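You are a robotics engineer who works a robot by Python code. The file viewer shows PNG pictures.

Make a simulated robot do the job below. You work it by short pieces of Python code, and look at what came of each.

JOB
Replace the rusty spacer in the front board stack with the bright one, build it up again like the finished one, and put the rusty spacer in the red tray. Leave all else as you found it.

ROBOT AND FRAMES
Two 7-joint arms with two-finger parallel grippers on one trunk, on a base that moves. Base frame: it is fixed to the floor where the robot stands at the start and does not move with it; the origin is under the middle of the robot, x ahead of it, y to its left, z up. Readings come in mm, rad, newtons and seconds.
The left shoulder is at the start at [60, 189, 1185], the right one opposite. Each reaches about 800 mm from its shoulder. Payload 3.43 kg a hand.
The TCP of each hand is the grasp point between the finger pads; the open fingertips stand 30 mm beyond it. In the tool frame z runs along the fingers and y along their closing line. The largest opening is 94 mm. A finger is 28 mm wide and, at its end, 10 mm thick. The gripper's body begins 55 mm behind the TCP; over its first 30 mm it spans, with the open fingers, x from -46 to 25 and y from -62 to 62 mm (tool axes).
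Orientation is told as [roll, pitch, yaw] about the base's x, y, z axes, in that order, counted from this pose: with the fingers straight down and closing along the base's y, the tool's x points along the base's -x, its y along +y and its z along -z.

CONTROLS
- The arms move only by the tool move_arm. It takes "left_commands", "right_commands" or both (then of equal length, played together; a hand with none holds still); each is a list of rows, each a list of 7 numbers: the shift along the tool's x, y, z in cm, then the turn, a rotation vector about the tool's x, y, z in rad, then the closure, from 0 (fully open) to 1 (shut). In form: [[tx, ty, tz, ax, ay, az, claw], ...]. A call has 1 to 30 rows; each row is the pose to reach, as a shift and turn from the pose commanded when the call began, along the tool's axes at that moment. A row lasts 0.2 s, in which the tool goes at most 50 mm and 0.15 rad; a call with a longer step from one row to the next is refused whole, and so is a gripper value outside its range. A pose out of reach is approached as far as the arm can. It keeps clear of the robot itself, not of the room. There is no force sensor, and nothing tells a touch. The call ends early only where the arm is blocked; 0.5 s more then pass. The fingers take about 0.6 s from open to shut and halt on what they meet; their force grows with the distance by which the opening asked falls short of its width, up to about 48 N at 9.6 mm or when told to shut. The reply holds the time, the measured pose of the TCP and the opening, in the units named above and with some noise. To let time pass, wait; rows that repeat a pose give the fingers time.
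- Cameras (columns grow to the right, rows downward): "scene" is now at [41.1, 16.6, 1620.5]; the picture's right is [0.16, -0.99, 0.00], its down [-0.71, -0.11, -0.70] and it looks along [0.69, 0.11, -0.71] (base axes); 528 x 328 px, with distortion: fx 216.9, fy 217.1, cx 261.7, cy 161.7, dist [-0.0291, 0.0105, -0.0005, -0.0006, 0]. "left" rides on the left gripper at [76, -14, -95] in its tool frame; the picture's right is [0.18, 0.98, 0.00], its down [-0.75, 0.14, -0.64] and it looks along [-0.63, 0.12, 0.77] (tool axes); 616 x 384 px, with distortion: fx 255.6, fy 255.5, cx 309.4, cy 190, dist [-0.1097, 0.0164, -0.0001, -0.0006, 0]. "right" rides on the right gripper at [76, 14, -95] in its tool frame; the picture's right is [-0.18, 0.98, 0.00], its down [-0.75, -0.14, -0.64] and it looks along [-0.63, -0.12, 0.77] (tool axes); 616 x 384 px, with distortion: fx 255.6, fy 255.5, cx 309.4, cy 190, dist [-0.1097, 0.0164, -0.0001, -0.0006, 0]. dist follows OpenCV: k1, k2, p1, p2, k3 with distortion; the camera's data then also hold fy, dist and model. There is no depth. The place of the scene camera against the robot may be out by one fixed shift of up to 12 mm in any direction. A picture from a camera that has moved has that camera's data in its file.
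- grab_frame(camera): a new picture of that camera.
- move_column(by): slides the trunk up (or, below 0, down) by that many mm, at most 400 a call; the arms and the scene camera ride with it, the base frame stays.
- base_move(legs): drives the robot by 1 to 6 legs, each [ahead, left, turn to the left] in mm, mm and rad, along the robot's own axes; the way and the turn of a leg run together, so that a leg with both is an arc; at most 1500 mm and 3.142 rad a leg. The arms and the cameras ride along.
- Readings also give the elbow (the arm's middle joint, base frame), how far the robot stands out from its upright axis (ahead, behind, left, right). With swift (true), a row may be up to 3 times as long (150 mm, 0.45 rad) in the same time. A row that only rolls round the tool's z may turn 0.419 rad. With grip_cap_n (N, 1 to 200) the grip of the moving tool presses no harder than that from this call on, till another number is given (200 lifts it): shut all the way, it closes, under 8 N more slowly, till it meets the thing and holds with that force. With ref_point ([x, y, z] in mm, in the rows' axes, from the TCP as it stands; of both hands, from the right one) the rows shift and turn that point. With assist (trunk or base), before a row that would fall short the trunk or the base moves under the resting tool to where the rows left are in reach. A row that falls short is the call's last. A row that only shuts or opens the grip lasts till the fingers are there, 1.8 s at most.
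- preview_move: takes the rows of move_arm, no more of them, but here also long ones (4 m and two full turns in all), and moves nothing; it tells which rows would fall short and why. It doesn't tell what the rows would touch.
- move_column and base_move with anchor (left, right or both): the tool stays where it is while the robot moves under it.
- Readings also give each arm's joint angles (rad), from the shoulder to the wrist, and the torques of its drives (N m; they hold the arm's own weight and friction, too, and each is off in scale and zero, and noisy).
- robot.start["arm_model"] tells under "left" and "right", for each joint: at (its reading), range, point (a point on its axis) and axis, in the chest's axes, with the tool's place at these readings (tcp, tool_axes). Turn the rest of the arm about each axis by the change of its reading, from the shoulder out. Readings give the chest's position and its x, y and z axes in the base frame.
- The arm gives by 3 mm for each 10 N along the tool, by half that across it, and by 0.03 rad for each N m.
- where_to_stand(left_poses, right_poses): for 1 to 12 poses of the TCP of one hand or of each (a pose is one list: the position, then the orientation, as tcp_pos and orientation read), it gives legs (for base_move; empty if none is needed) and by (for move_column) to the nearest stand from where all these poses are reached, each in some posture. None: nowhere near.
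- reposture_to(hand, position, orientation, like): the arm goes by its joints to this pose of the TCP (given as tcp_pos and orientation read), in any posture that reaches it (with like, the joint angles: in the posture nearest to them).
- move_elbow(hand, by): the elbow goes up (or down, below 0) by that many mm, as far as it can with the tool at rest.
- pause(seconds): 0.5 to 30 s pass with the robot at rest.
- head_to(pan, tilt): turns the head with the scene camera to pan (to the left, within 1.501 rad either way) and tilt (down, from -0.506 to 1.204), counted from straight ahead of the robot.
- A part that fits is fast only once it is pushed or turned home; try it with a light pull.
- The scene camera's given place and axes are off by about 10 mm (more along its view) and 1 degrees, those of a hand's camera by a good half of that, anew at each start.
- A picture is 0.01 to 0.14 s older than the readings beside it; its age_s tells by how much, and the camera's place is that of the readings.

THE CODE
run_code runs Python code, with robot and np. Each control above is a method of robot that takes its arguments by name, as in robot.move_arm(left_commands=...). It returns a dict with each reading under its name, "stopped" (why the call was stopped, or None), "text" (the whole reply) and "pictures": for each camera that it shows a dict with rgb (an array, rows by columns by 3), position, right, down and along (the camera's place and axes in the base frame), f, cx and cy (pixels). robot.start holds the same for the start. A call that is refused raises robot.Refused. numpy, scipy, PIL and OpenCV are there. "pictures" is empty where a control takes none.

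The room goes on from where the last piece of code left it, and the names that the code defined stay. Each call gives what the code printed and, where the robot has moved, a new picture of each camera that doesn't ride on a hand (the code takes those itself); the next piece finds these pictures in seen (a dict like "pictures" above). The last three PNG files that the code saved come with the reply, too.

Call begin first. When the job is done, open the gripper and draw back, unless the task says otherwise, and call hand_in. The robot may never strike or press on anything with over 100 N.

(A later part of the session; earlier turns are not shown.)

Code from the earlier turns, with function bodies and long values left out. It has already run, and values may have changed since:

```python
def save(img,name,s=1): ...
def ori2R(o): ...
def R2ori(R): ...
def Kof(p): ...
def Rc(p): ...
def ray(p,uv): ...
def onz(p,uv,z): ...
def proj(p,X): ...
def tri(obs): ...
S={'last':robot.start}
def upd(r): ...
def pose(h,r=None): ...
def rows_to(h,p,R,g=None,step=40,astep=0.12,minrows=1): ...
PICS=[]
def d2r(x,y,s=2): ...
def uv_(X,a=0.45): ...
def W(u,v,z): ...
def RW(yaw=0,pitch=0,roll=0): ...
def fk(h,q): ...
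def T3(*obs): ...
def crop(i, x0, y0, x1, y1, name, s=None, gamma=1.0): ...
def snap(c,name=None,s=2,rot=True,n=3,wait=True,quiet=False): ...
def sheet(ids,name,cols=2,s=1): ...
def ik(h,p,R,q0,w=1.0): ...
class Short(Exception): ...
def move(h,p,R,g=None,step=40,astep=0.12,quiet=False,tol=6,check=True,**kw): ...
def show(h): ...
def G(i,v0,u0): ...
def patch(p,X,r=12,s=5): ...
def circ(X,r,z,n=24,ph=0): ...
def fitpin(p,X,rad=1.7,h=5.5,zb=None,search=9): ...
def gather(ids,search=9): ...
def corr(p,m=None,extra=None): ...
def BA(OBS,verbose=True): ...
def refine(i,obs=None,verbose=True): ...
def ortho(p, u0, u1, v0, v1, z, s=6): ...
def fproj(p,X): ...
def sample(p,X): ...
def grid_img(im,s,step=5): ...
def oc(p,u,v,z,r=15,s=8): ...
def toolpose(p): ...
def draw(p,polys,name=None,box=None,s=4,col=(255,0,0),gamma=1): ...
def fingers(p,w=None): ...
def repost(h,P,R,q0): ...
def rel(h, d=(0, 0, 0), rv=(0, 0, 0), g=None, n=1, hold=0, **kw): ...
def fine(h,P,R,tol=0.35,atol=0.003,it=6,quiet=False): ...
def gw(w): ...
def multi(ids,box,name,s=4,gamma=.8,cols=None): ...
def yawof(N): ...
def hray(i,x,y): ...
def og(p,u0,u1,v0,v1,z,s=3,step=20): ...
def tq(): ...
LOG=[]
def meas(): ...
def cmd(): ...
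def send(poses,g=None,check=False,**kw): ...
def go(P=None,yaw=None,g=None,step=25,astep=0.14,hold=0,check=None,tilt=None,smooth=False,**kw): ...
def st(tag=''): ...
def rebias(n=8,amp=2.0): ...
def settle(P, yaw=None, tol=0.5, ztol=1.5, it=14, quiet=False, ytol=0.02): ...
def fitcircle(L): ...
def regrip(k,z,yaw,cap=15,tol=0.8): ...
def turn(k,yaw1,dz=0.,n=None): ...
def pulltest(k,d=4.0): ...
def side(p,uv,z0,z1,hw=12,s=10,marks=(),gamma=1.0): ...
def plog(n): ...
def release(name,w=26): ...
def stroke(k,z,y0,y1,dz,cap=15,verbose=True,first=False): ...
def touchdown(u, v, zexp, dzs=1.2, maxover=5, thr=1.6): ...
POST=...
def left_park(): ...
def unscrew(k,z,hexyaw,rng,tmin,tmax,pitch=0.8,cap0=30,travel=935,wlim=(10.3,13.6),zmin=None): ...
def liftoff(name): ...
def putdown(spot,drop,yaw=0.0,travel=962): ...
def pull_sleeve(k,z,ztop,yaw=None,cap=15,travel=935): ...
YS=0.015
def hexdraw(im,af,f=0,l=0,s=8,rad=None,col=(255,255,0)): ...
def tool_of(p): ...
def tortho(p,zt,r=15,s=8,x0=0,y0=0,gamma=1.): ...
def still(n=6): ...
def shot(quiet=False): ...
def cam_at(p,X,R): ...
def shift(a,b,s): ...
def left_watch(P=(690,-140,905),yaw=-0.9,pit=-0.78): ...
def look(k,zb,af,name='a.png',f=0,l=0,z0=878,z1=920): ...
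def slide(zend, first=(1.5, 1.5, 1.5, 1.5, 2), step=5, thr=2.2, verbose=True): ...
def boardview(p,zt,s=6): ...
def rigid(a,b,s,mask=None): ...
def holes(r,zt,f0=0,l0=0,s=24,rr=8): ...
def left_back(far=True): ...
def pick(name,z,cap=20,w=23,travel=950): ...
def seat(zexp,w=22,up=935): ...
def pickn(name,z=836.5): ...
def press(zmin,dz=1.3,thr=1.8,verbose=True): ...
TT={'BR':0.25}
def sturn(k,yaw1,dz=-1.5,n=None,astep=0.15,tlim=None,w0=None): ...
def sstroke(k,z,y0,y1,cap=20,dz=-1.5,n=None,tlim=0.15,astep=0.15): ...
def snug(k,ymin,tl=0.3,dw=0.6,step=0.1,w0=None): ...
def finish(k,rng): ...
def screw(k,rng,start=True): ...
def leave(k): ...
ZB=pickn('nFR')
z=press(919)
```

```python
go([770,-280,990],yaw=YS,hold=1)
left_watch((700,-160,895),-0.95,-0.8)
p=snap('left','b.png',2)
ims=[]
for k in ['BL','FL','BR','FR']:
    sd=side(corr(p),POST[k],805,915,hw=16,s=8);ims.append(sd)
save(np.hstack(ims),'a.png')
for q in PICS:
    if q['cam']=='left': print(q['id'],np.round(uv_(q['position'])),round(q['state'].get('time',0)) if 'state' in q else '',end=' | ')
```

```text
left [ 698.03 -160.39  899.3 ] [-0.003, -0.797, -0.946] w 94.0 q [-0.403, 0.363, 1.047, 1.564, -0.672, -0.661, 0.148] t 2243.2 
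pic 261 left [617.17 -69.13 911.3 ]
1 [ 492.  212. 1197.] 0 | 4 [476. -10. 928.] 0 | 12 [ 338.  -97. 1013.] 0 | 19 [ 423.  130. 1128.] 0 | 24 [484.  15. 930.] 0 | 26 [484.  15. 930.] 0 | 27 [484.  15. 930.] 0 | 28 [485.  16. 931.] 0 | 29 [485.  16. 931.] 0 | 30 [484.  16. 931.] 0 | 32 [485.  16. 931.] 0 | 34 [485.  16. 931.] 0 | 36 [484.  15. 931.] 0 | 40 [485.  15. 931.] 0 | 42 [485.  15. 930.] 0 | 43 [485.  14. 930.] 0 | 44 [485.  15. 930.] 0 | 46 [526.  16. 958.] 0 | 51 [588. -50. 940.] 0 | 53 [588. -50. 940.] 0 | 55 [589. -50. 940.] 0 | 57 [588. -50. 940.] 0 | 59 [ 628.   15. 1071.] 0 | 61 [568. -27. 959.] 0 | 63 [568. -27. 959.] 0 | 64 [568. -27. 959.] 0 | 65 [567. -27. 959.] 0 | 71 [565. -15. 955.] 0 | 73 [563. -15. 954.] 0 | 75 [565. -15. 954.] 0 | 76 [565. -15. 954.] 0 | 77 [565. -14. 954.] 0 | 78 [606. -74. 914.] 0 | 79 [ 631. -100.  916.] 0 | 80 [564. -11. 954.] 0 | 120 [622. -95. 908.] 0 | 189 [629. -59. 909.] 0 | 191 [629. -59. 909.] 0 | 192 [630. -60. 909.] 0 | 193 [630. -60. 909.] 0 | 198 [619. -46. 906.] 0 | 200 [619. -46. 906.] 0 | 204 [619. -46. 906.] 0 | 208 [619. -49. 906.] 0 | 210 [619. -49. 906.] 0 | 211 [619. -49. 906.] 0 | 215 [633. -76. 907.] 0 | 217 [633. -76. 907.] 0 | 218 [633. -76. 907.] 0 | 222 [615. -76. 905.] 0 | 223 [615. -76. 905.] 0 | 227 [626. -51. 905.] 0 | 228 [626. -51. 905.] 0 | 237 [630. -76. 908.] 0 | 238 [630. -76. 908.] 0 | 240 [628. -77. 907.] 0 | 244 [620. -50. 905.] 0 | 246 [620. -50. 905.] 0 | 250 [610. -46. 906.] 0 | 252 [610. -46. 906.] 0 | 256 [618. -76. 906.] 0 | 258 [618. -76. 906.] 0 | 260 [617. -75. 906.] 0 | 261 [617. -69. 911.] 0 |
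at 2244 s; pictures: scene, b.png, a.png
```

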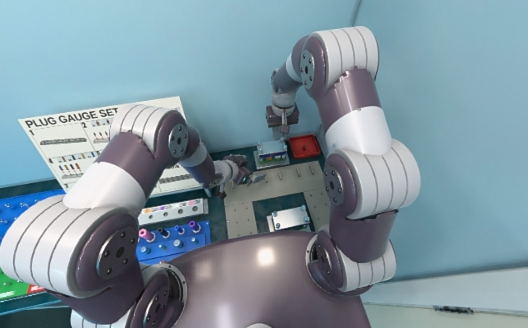

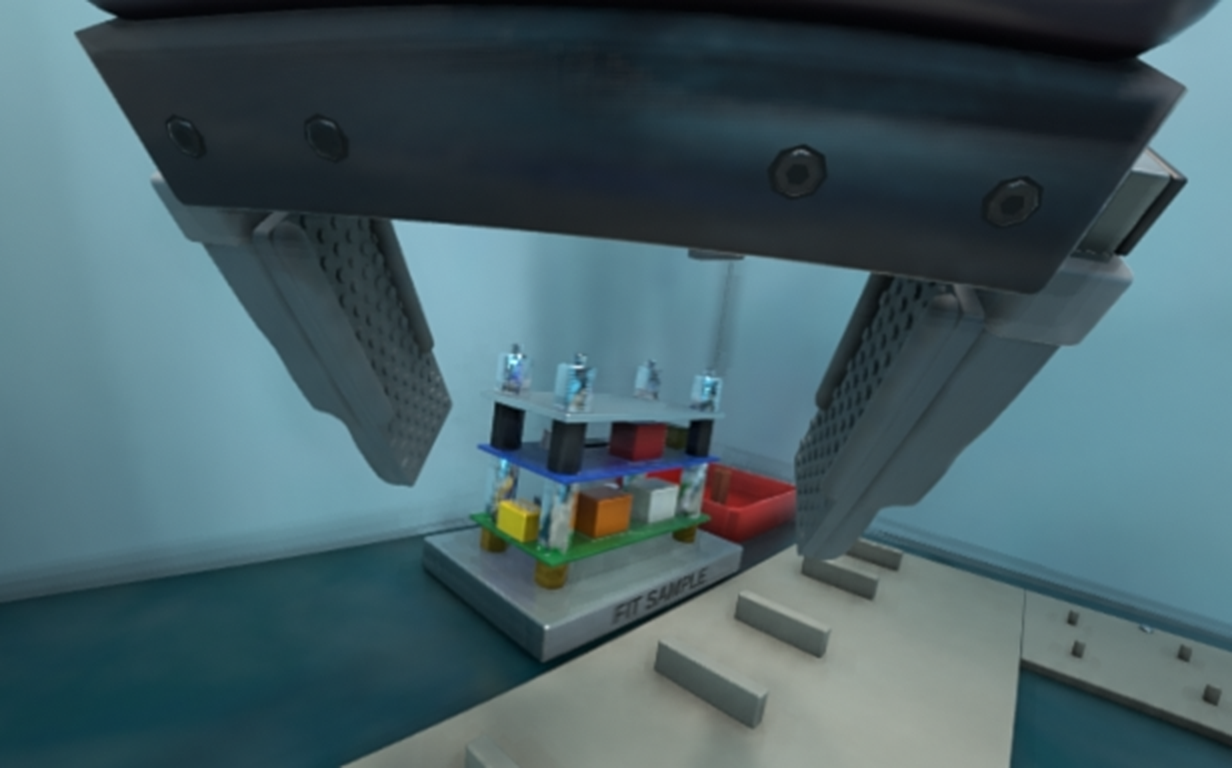

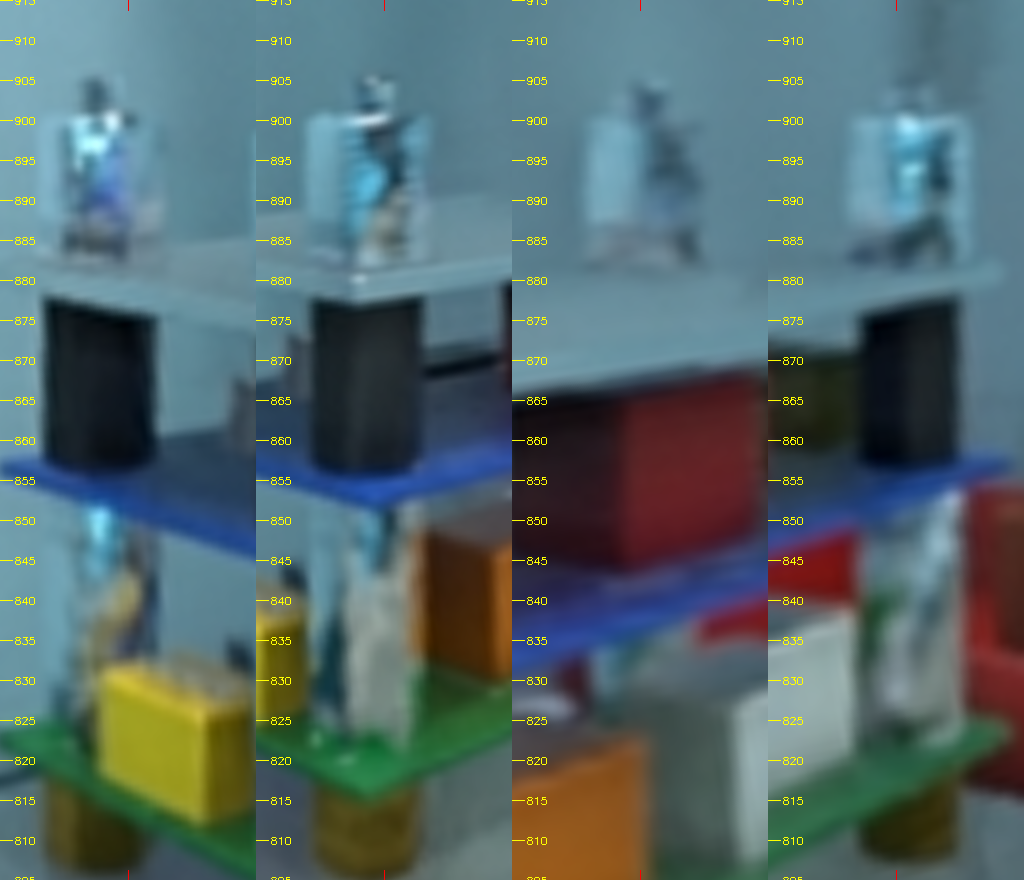

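```python
def rimg(i): 
    return PICS[i]['rgb'][::-1,::-1].copy()
A=[rimg(i)[110:384,170:450] for i in (51,24,46,261)]
im=np.vstack([np.hstack(A[:2]),np.hstack(A[2:])])
save(im,'a.png',2)
for i,l in enumerate(LOG[:60]):
    print(i,np.round(l[1],1),np.round(l[3],1),np.round(l[4],3),l[5],l[6])
```

```text
0 [ 761.6 -263.8  952.3] [ 760.3 -261.6  952.3] [ 0.    0.   -0.01] 93.9 [-0.78, -14.06, -8.9, -3.85, -0.06, -0.03, 0.0]
1 [ 762.3 -261.2  954.5] [ 762.6 -258.8  955.8] [0.   0.   0.01] 93.9 [-0.66, -13.99, -8.86, -3.66, -0.06, -0.09, -0.07]
2 [ 761.2 -261.1  955.4] [ 761.4 -258.5  953.9] [-0.   -0.   -0.02] 93.9 [-0.63, -13.76, -9.18, -4.07, -0.07, 0.02, -0.04]
3 [ 762.4 -264.8  955. ] [ 762.  -262.7  954.4] [ 0.   -0.   -0.01] 93.9 [-1.13, -14.1, -8.7, -3.67, -0.13, -0.08, 0.0]
4 [ 762.5 -262.7  953.3] [ 762.4 -262.4  954. ] [-0. -0. -0.] 93.9 [-0.82, -14.55, -8.63, -3.4, -0.06, -0.07, -0.04]
5 [ 759.1 -264.4  954.8] [ 758.4 -264.8  954.5] [-0.   -0.    0.01] 93.9 [-0.89, -13.38, -9.07, -4.17, -0.09, 0.06, 0.04]
6 [ 761.5 -263.4  956.1] [ 761.  -262.7  955.8] [-0.    0.    0.01] 93.9 [-0.63, -14.24, -9.04, -3.73, -0.08, -0.1, 0.01]
7 [ 761.8 -262.3  954.9] [ 761.5 -260.   955.3] [-0.  0. -0.] 93.9 [-1.07, -13.83, -9.3, -4.1, -0.08, 0.08, 0.02]
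8 [ 759.6 -262.   954.2] [ 760.3 -260.2  955. ] [-0.  0. -0.] 93.9 [-0.84, -13.76, -8.89, -4.13, -0.05, 0.05, -0.07]
9 [ 761.  -262.9  954.1] [ 760.  -260.4  954. ] [-0.  0.  0.] 93.9 [-0.97, -14.31, -8.78, -3.52, -0.1, -0.09, 0.0]
10 [ 766. -230.  955.] [ 766.2 -225.9  954.7] [-0.  0. -0.] 93.9 [-0.56, -14.87, -8.98, -3.6, 0.02, -0.12, -0.05]
11 [ 764.5 -230.   955.4] [ 763.3 -227.8  955.9] [ 0.01  0.   -0.02] 93.9 [-0.74, -13.71, -9.29, -4.14, -0.07, 0.06, 0.0]
12 [ 764.6 -228.3  953.3] [ 764.  -226.4  952.8] [ 0.01  0.   -0.02] 93.9 [-0.81, -14.4, -8.91, -3.68, -0.06, -0.04, -0.03]
13 [ 767.8 -229.5  954.5] [ 766.8 -228.1  955.5] [ 0.   -0.01 -0.  ] 93.9 [-0.94, -14.54, -9.04, -3.86, -0.06, -0.08, 0.03]
14 [ 766.7 -230.9  953.6] [ 765.  -230.6  954.4] [ 0.01 -0.01  0.01] 93.9 [-0.86, -13.96, -9.12, -4.17, -0.09, -0.01, 0.02]
15 [ 766.7 -230.   956.3] [ 764.9 -229.   956.1] [ 0.01 -0.   -0.  ] 93.9 [-0.83, -13.68, -9.1, -3.82, -0.04, -0.01, -0.01]
16 [ 767.9 -231.2  955.2] [ 765.9 -229.6  955.9] [ 0.01 -0.   -0.  ] 93.9 [-0.85, -14.59, -9.04, -3.51, -0.09, -0.1, -0.01]
17 [ 765.4 -229.6  953.9] [ 765.7 -229.1  954.4] [ 0.01 -0.    0.01] 93.9 [-0.78, -13.92, -9.17, -4.07, -0.07, -0.02, 0.0]
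18 [ 767.5 -231.5  954.9] [ 766.8 -231.4  954.6] [ 0.01 -0.   -0.01] 93.9 [-1.2, -14.27, -9.32, -4.24, -0.13, 0.03, 0.02]
19 [ 764.3 -228.4  954.7] [ 764.4 -229.1  955.2] [ 0.01 -0.   -0.01] 93.9 [-0.48, -13.74, -9.41, -4.15, 0.0, 0.03, -0.07]
20 [ 766. -230.  955.] [ 765.8 -229.5  954.9] [ 0. -0. -0.] 93.9 [-0.77, -14.64, -9.03, -3.85, -0.09, -0.09, 0.03]
21 [ 766. -230.  955.] [ 766.9 -231.1  955.3] [-0.  0.  0.] 93.9 [-1.11, -14.6, -8.83, -3.65, -0.16, -0.08, 0.0]
22 [ 804.  -212.1  950. ] [ 803.3 -213.3  950.7] [-0.  0.  0.] 93.9 [-0.87, -15.54, -9.65, -4.02, -0.03, -0.11, -0.02]
23 [ 805.  -304.4  950. ] [ 805.1 -305.9  949.6] [-0.  0.  0.] 93.9 [-1.0, -15.29, -9.47, -4.28, -0.14, -0.08, 0.03]
24 [ 765.8 -212.6  950. ] [ 766.1 -212.7  948. ] [-0.  0. -0.] 93.9 [-0.23, -14.45, -9.12, -3.77, 0.0, -0.04, -0.04]
25 [ 766.5 -305.   950. ] [ 765.8 -304.3  950.2] [-0.  0.  0.] 93.9 [-0.88, -14.25, -8.91, -3.39, -0.14, -0.02, 0.06]
26 [ 765.8 -212.6  950. ] [ 763.8 -214.1  949.8] [ 0.   -0.01 -2.08] 22.9 [-1.19, -14.39, -9.58, -3.98, 0.03, 0.04, -0.05]
27 [ 765.8 -212.6  918.5] [ 765.6 -213.8  917.3] [-0.   -0.   -2.08] 22.9 [-0.9, -15.26, -8.79, -3.48, -0.08, -0.14, -0.01]
28 [ 765.9 -212.1  919. ] [ 766.4 -213.5  918.9] [ 0.   -0.   -2.08] 22.9 [-0.74, -14.7, -9.29, -3.42, -0.09, -0.01, 0.04]
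29 [ 765.6 -211.6  918.9] [ 766.4 -213.6  918.8] [ 0.   -0.   -2.08] 22.9 [-0.9, -14.66, -9.15, -3.56, -0.06, -0.07, -0.01]
30 [ 765.3 -211.2  918.7] [ 766.  -211.9  919.6] [ 0.   -0.   -2.08] 22.9 [-0.8, -14.33, -9.16, -3.82, -0.08, -0.02, -0.01]
31 [ 765.2 -211.5  918.2] [ 765.2 -212.8  918.2] [ 0.   -0.   -2.08] 22.9 [-0.75, -14.88, -9.24, -3.69, -0.07, -0.07, 0.0]
32 [ 765.5 -211.4  918.4] [ 765.3 -212.7  918.3] [ 0.   -0.   -2.08] 22.9 [-0.4, -14.89, -9.11, -3.87, -0.1, -0.08, -0.02]
33 [ 765.8 -211.3  918.5] [ 765.3 -212.7  918.3] [ 0.   -0.   -2.08] 22.9 [-0.83, -14.6, -9.26, -3.94, -0.08, -0.07, -0.01]
34 [ 766.  -211.3  918.5] [ 765.3 -212.7  918.3] [ 0.   -0.   -2.08] 22.9 [-0.55, -14.97, -9.07, -3.72, -0.05, -0.06, -0.03]
35 [ 766.3 -211.2  918.6] [ 765.3 -212.7  918.3] [ 0.   -0.   -2.08] 22.9 [-0.71, -14.8, -9.02, -3.8, -0.07, -0.07, 0.01]
36 [ 766.5 -211.2  918.7] [ 766.9 -212.5  919.5] [ 0.   -0.   -2.08] 22.9 [-0.67, -14.72, -9.15, -3.85, -0.07, -0.06, -0.01]
37 [ 766.  -211.2  918.3] [ 766.8 -212.6  919.4] [ 0.   -0.   -2.08] 22.9 [-0.77, -14.7, -9.01, -3.81, -0.07, -0.04, -0.03]
38 [ 765.6 -211.2  917.9] [ 766.  -211.9  918.4] [ 0.   -0.   -2.08] 22.9 [-0.75, -14.57, -9.1, -3.71, -0.08, -0.11, 0.01]
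39 [ 765.5 -211.5  917.9] [ 765.8 -213.6  919.8] [ 0.   -0.   -2.08] 22.9 [-0.92, -14.88, -9.05, -3.61, -0.07, -0.1, 0.01]
40 [ 765.5 -211.1  917.3] [ 764.4 -213.9  917.3] [ 0.   -0.   -2.08] 22.9 [-0.81, -14.7, -9.02, -3.89, -0.08, -0.12, 0.0]
41 [ 766.1 -210.8  917.9] [ 766.  -212.2  917.3] [ 0.   -0.   -2.08] 22.9 [-0.87, -14.82, -8.99, -3.66, -0.08, -0.1, 0.02]
42 [ 766.1 -210.8  917.9] [ 765.9 -212.7  917.7] [ 0.   -0.01 -2.08] 12.6 [-1.29, -14.78, -9.24, -3.69, -0.01, 0.0, 0.02]
43 [ 766.1 -210.8  917.9] [ 764.4 -211.9  918.3] [-0.   -0.   -1.03] 12.6 [-0.72, -15.47, -10.18, -4.86, -0.21, -0.59, -0.08]
44 [ 766.1 -210.8  917.9] [ 764.9 -213.5  917.6] [-0.    0.01  0.02] 12.6 [-2.46, -14.61, -10.8, -6.08, 0.32, -1.35, 0.02]
45 [ 766.1 -210.8  917.9] [ 767.1 -214.1  918.2] [0.   0.01 1.06] 12.6 [-2.33, -14.67, -9.93, -5.06, 0.44, -1.02, -0.05]
46 [ 766.1 -210.8  917.9] [ 767.4 -214.5  918.7] [0.   0.   2.11] 12.6 [-2.84, -14.47, -9.44, -4.04, 0.6, -0.64, 0.01]
47 [ 766.8 -213.3  921.2] [ 767.7 -214.5  918.7] [ 0.   -0.    2.11] 12.6 [-0.23, -18.46, -12.52, -5.62, -0.1, -0.26, 0.01]
48 [ 766.8 -213.3  922.2] [ 766.7 -213.7  917.6] [ 0.  -0.   2.1] 12.6 [-0.74, -19.42, -12.56, -5.07, -0.2, -0.11, 0.04]
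49 [ 766.8 -213.3  919.2] [ 766.7 -213.4  917.3] [0.  0.  2.1] 12.6 [-0.39, -17.43, -11.33, -4.66, -0.18, -0.18, -0.03]
50 [ 766.8 -213.3  919.2] [ 767.4 -213.   918.6] [0.  0.  2.1] 22.9 [-0.76, -14.61, -8.92, -3.68, -0.12, -0.07, 0.0]
51 [ 765.8 -212.6  918.5] [ 767.1 -213.6  918.6] [0.  0.  2.1] 22.9 [-0.61, -15.02, -8.91, -3.4, -0.13, -0.08, 0.03]
52 [ 765.8 -212.6  918.5] [ 767.1 -213.9  917. ] [-0.01 -0.   -0.28] 22.9 [-1.04, -14.2, -9.27, -3.98, -0.04, 0.08, 0.02]
53 [ 765.8 -212.6  918.5] [ 767.  -215.5  917.7] [-0.   -0.   -2.09] 22.9 [-1.3, -14.51, -9.46, -3.74, -0.15, -0.17, -0.06]
54 [ 765.2 -211.3  918.9] [ 766.  -212.9  919.7] [ 0.   -0.   -2.08] 22.9 [-0.7, -14.11, -9.38, -3.99, -0.05, -0.01, -0.03]
55 [ 765.2 -211.3  918.9] [ 767.2 -212.9  918.6] [ 0.   -0.   -2.08] 12.8 [-1.59, -14.29, -8.53, -2.89, 0.1, 0.53, 0.05]
56 [ 766.5 -212.7  918.9] [ 767.3 -212.9  918.6] [ 0.   -0.   -2.08] 12.7 [-0.65, -13.96, -9.28, -3.73, 0.05, 0.09, -0.06]
57 [ 766.5 -212.8  919.6] [ 767.6 -214.7  919.1] [ 0.   -0.   -1.03] 12.7 [-0.79, -14.44, -9.03, -3.8, -0.03, 0.09, -0.01]
58 [ 766.7 -213.6  920.1] [ 766.8 -212.9  919.6] [-0.   -0.    0.02] 12.8 [-0.28, -14.11, -8.05, -2.47, -0.33, 0.73, -0.05]
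59 [ 766.3 -212.8  920.6] [ 767.2 -213.1  919.4] [-0.   -0.    1.07] 12.8 [1.5, -15.99, -9.21, -3.3, -0.7, 0.47, -0.02]
at 2244 s; pictures: a.png
```

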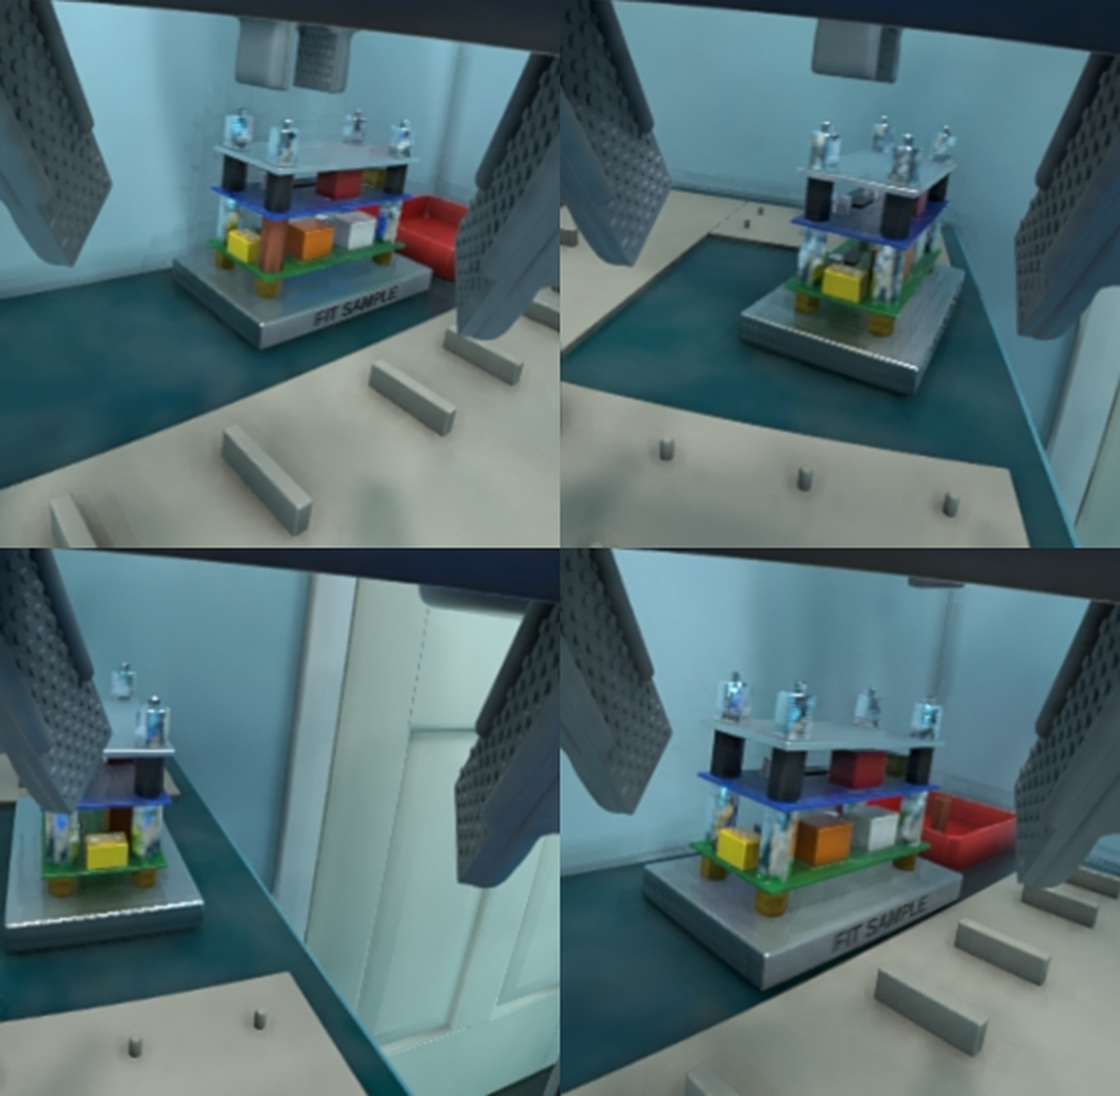

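```python
move('left',W(672,-122,905),RW(-0.9,-0.78),tol=14)
C=np.array([785.1,-258.0])
go([*C,960],yaw=YS+np.pi/2,g=gw(73),hold=1);go([*C,925],step=10,hold=2);st('hover')
r=snap('right','a.png',2);p=snap('left','b.png',2)
```

```text
left [ 671.65 -122.1   904.5 ] [-0.005, -0.783, -0.896] w 94.0 q [-0.332, 0.246, 1.119, 1.695, -0.637, -0.719, 0.073] t 2244.6 
hover m[784.6 -258.0 925.5] o[-1 -7 1.582] m-c[-0.5 -0.0 0.5 -4] w73.5 tq[-0.46, -14.65, -9.79, -3.98, -0.08, -0.02, -0.07]
pic 262 right [ 772.13 -333.45 1019.3 ]
pic 263 left [585.81 -35.66 918.3 ]
at 2250 s; pictures: scene, a.png, b.png
```

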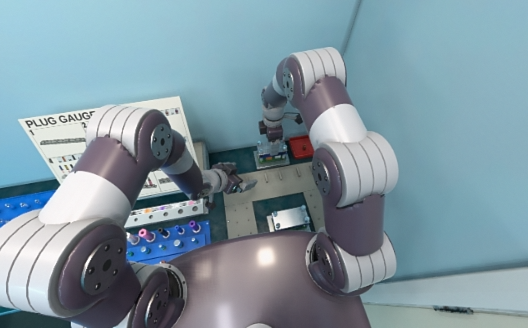

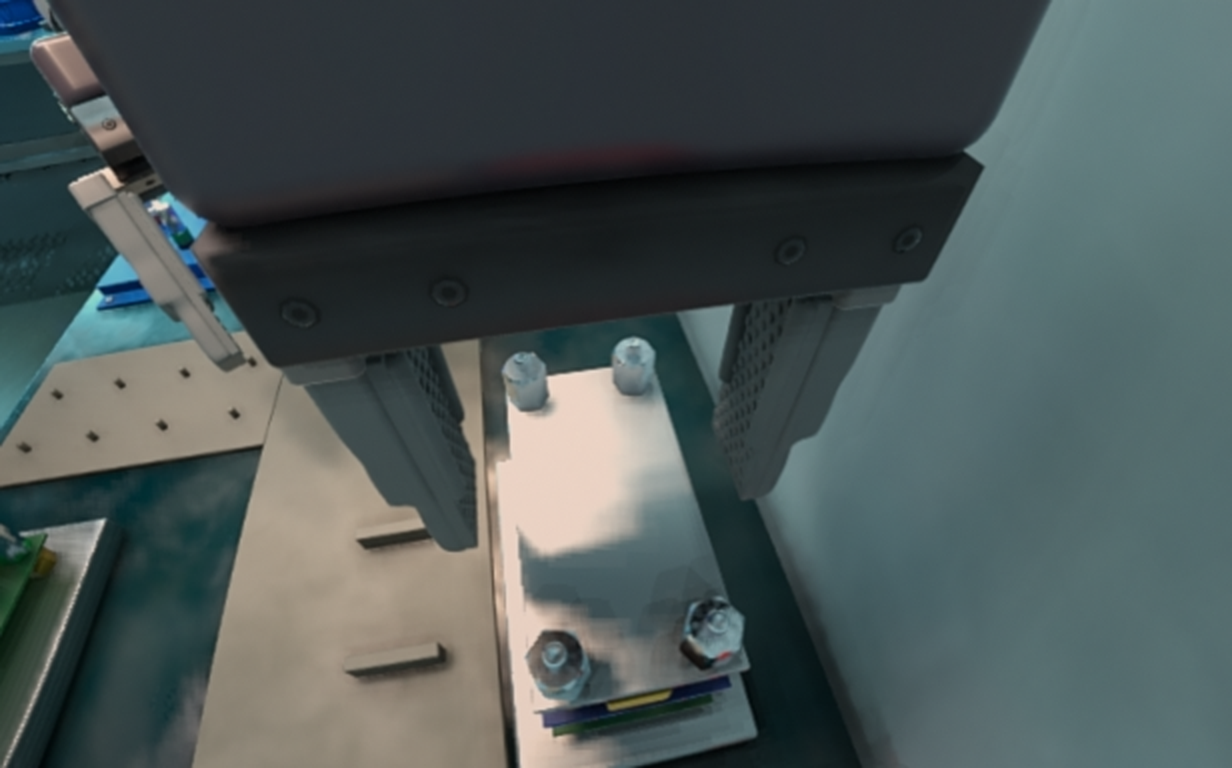

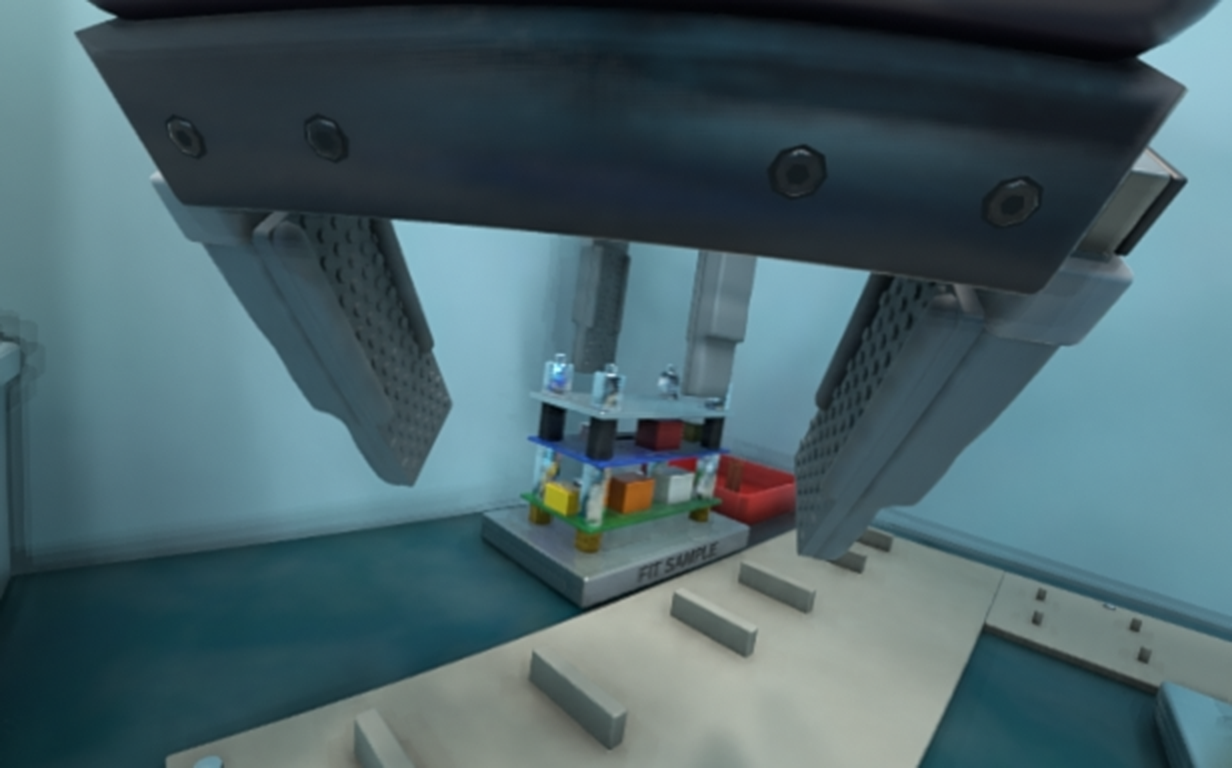

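```python
go([*C,890],step=7,hold=0);go([*C,882],step=4,hold=1);st('down')
go(g=1.0,grip_cap_n=40,hold=2);st('closed')
assert 57<S['last']['right_gripper_width']<62
for z in (884,886,888,890,892):
    go([*C,z],hold=1);st(str(z))
p=snap('left','b.png',2)
```

```text
down m[785.3 -258.2 881.8] o[-1 -7 1.582] m-c[0.2 -0.2 -0.2 -4] w73.5 tq[-1.07, -15.05, -9.32, -4.01, -0.1, -0.13, 0.02]
closed m[785.1 -258.1 881.6] o[1 -7 1.582] m-c[0.0 -0.1 -0.4 -4] w59.2 tq[-0.53, -14.82, -9.84, -4.2, 0.1, 0.04, -0.18]
884 m[785.1 -258.1 881.7] o[1 -7 1.582] m-c[0.0 -0.1 -2.3 -4] w59.2 tq[-0.09, -18.83, -13.05, -5.86, -0.22, 0.17, -0.1]
886 m[785.2 -258.0 881.7] o[1 -7 1.582] m-c[0.1 -0.0 -4.3 -4] w59.2 tq[-1.3, -21.58, -14.45, -6.32, -0.07, -0.06, 0.0]
888 m[787.6 -257.9 882.7] o[5 -5 1.584] m-c[2.5 0.1 -5.3 -2] w59.2 tq[-0.57, -22.65, -15.1, -6.54, -0.06, -0.04, 0.02]
890 m[787.0 -257.7 885.4] o[5 -5 1.583] m-c[1.9 0.3 -4.6 -3] w59.2 tq[-0.79, -22.33, -15.68, -6.93, -0.07, -0.04, 0.01]
892 m[785.5 -257.9 892.0] o[5 -5 1.583] m-c[0.4 0.1 0.0 -3] w59.2 tq[-0.62, -21.95, -15.64, -7.35, -0.06, -0.05, 0.0]
pic 264 left [586.26 -35.87 918.5 ]
at 2257 s; pictures: scene, b.png
```

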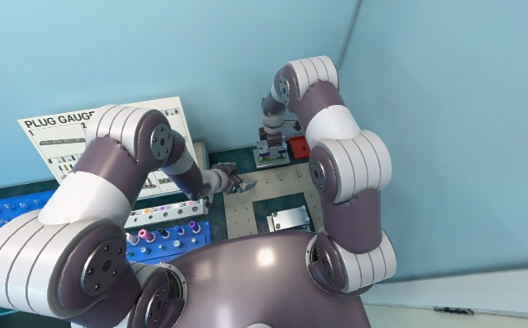

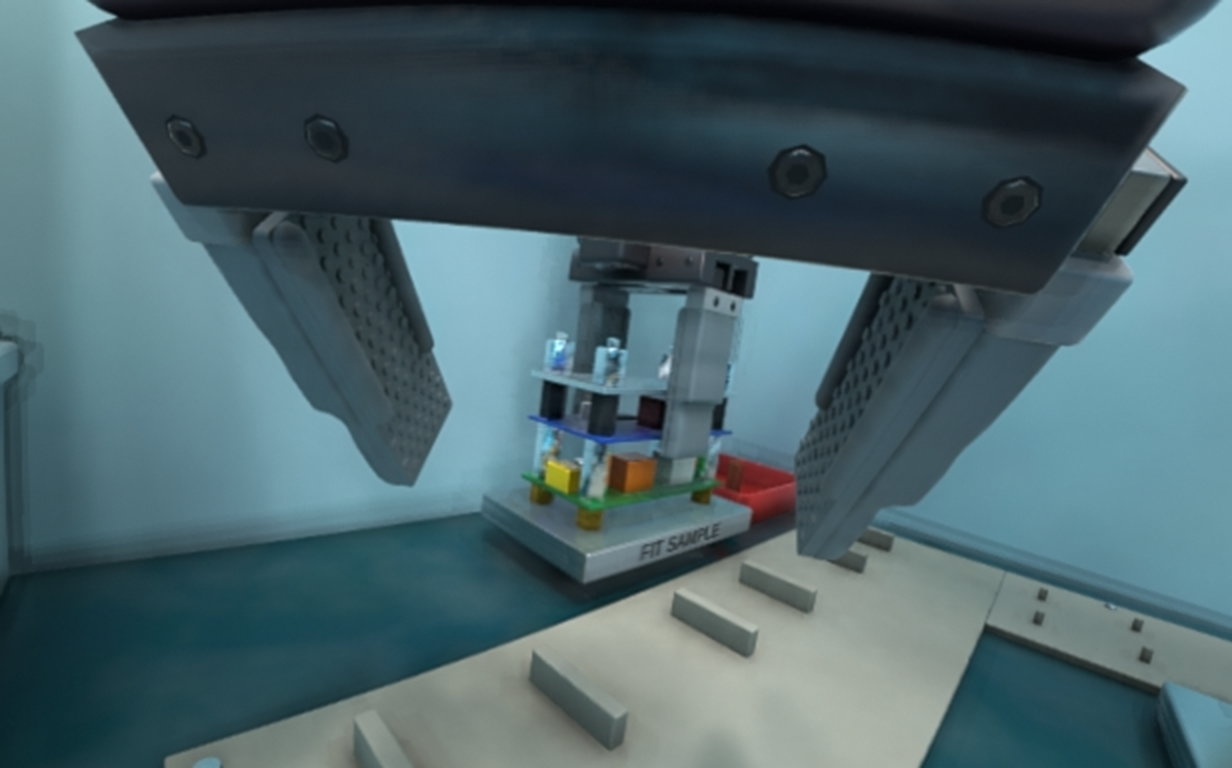

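```python
C2=np.array([803.5,-260.3])
go([*C2,888],step=3,hold=1);st('over')
z=888
while z>873:
    z-=1.5;go([*C2,z],hold=1);st(str(z))
    if S['last']['right_joint torques'][2]>-10.6: break
p=snap('left','b.png',2)
```

```text
over m[805.0 -259.0 888.2] o[-2 -5 1.584] m-c[1.5 1.3 0.2 -2] w59.2 tq[-0.89, -23.42, -16.12, -7.07, -0.06, -0.1, 0.02]
886.5 m[804.3 -259.2 887.7] o[-2 -5 1.584] m-c[0.8 1.1 1.2 -2] w59.2 tq[-0.96, -22.93, -16.28, -7.39, -0.08, 0.01, 0.03]
885.0 m[803.6 -260.0 885.8] o[-2 -5 1.584] m-c[0.1 0.3 0.8 -2] w59.2 tq[-0.79, -23.7, -16.21, -7.17, -0.12, -0.02, 0.0]
883.5 m[803.4 -258.6 883.1] o[-2 -5 1.584] m-c[-0.1 1.7 -0.4 -2] w59.2 tq[-0.74, -23.36, -16.03, -7.33, -0.04, -0.06, 0.01]
882.0 m[802.7 -260.7 882.7] o[-2 -5 1.584] m-c[-0.8 -0.4 0.7 -2] w59.2 tq[-0.88, -22.9, -16.34, -7.21, -0.04, -0.02, -0.04]
880.5 m[804.5 -260.5 882.1] o[0 -5 1.582] m-c[1.0 -0.2 1.6 -4] w59.2 tq[-0.69, -22.31, -15.69, -6.93, -0.09, -0.04, -0.1]
879.0 m[804.9 -260.5 882.0] o[1 -6 1.584] m-c[1.4 -0.2 3.0 -2] w59.2 tq[-0.59, -21.7, -14.82, -6.47, -0.27, 0.18, 0.09]
877.5 m[805.0 -260.5 882.0] o[1 -4 1.586] m-c[1.5 -0.2 4.5 0] w59.2 tq[-0.73, -18.4, -11.85, -4.84, -0.07, 0.17, -0.09]
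876.0 m[804.9 -260.5 882.0] o[-0 -4 1.586] m-c[1.4 -0.2 6.0 0] w59.2 tq[-1.25, -16.25, -9.39, -3.52, -0.06, 0.16, -0.01]
pic 265 left [585.85 -35.57 918.3 ]
at 2263 s; pictures: scene, b.png
```

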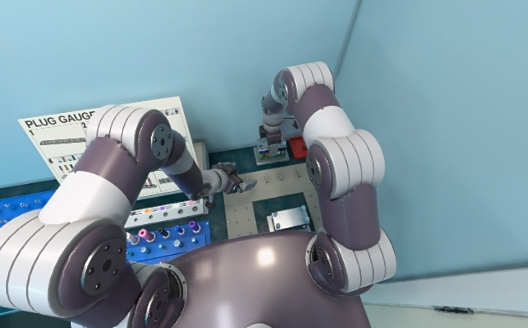

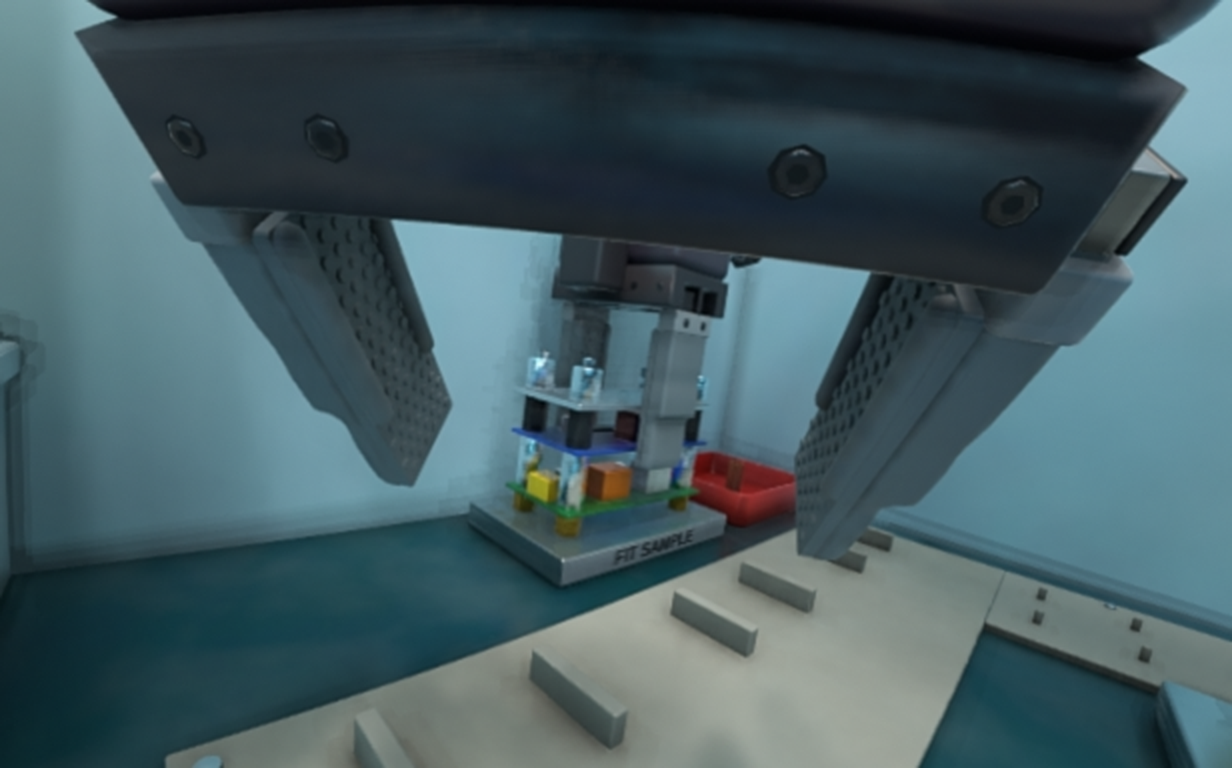

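```python
go(g=gw(73),hold=2);st('open')
go([*C2,890],step=5);go([C2[0]-1,C2[1],945],step=10,hold=1);go([770,-270,975],hold=0);go(yaw=YS,g=0.0,hold=1);st('up')
p=snap('left','b.png',2)
go([775,-345,975],hold=2)
r=snap('right','a.png',2)
```

```text
open m[804.1 -260.3 877.3] o[1 -2 1.584] m-c[0.6 0.0 1.3 -2] w73.4 tq[-0.64, -15.18, -9.61, -4.04, -0.1, -0.08, 0.01]
up m[770.0 -269.3 975.4] o[2 -3 0.015] m-c[0.0 0.7 0.4 0] w94.0 tq[-0.34, -13.79, -9.61, -4.08, -0.02, -0.08, -0.04]
pic 266 left [585.94 -35.16 918.9 ]
pic 267 right [ 696.37 -333.94 1070.  ]
at 2274 s; pictures: scene, b.png, a.png
```

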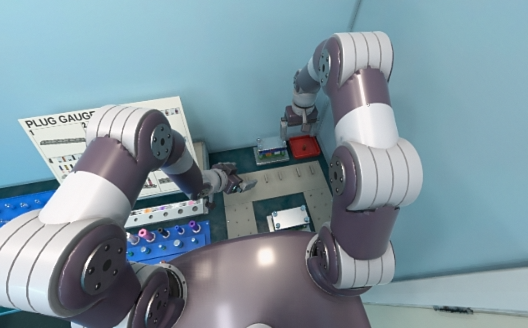

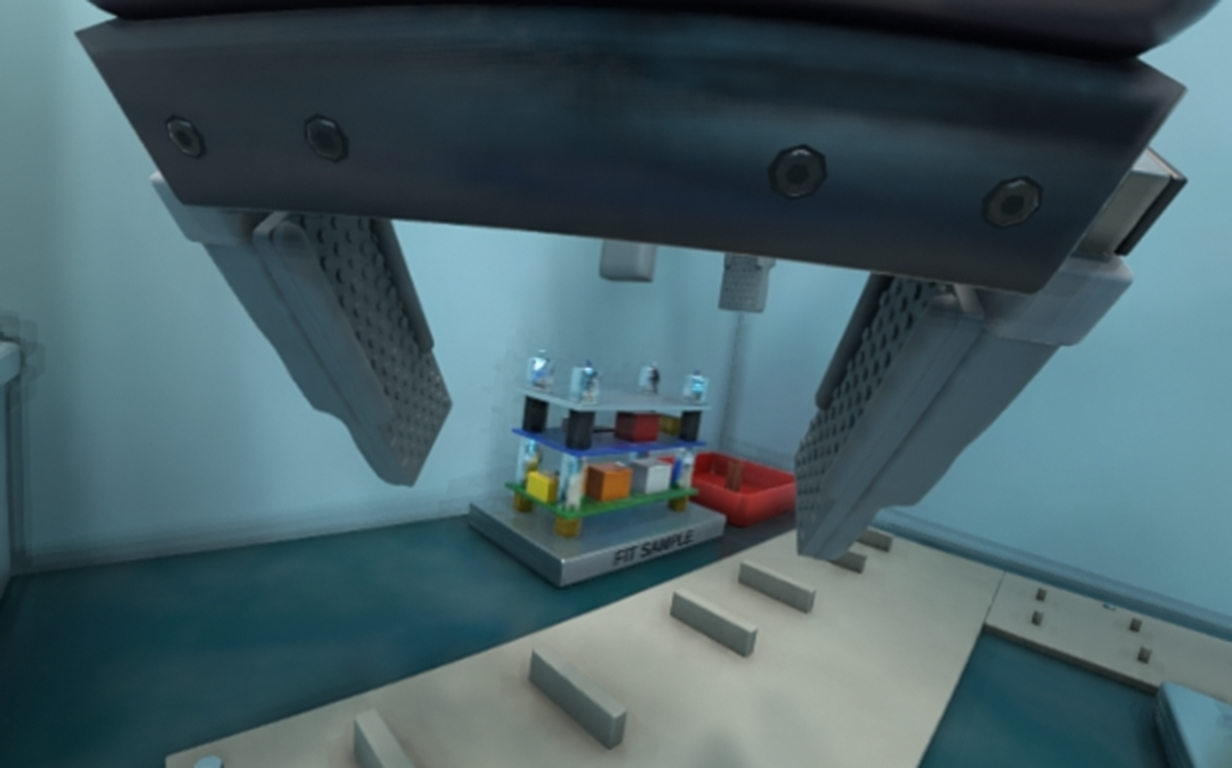

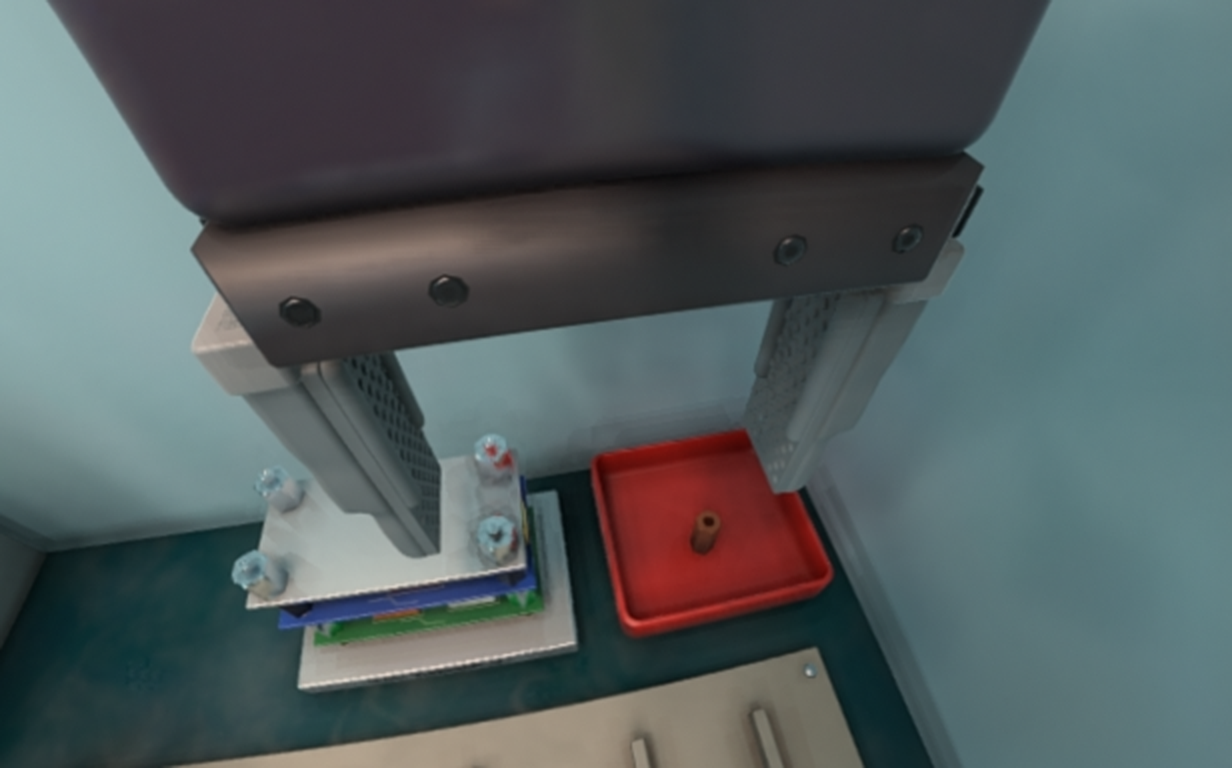

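```python
go([740,-270,1020],yaw=0,hold=1)
left_back(True)
go([660,-260,1040],hold=1);st('clear')
r=snap('right','a.png',2)
p=snap('left','b.png',2)
```

```text
left [ 575.35  108.44 1030.6 ] [-0.002, -0.348, -0.901] w 94.0 q [0.421, -0.035, 0.379, 2.41, -2.276, -0.452, 1.005] t 2278.6 
clear m[659.5 -260.5 1039.8] o[-1 -5 -0.001] m-c[-0.5 -0.5 -0.2 -1] w94.0 tq[-0.4, -8.01, -7.95, -4.56, 0.03, -0.03, -0.04]
pic 268 right [ 582.29 -246.63 1134.7 ]
pic 269 left [ 499.84  181.34 1094.  ]
at 2281 s; pictures: scene, a.png, b.png
```

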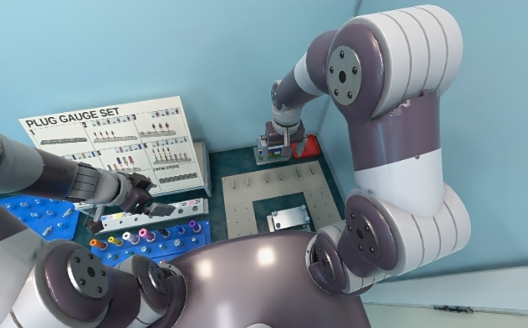

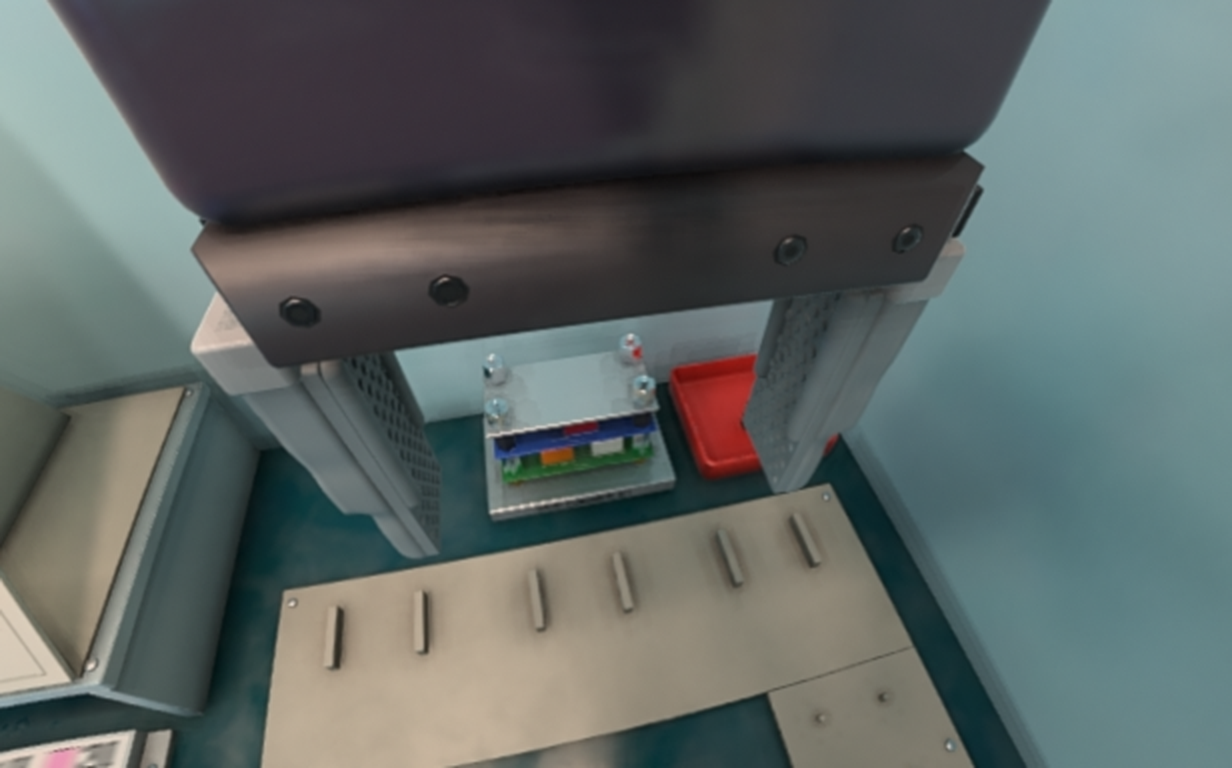

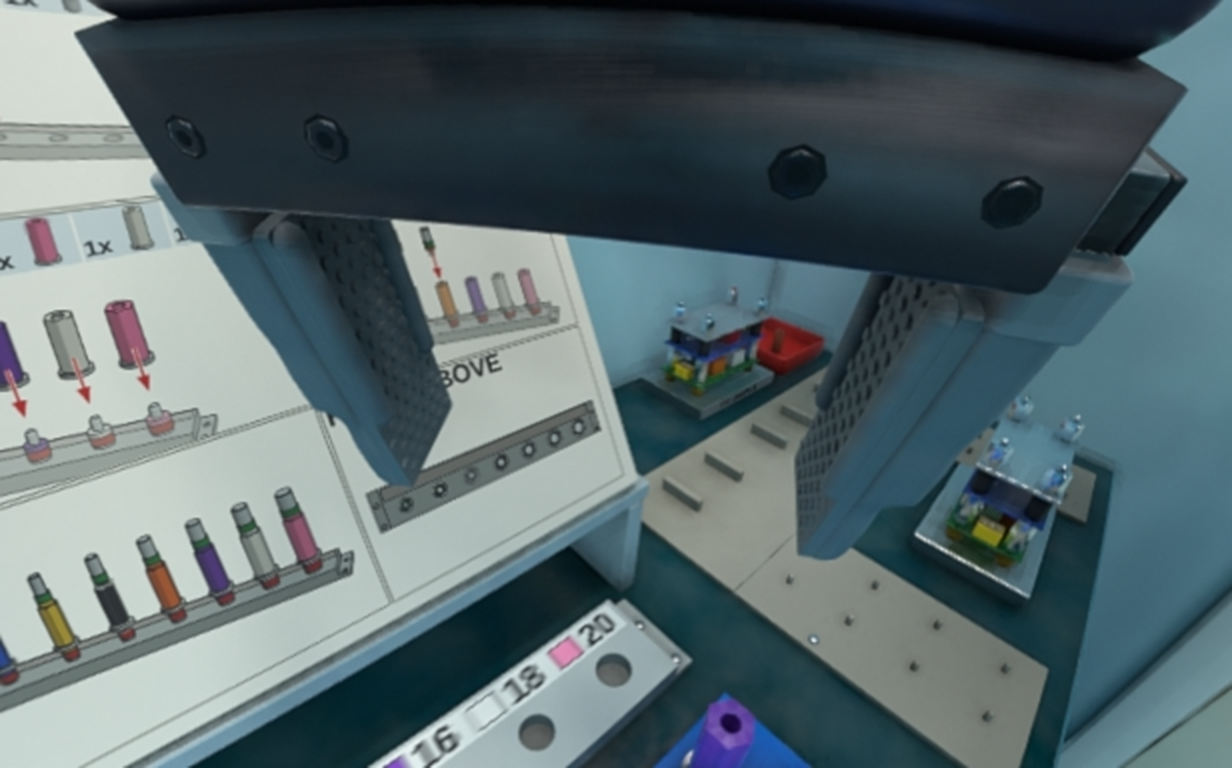

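Request:
hand_in()

```text
Handed in.
```

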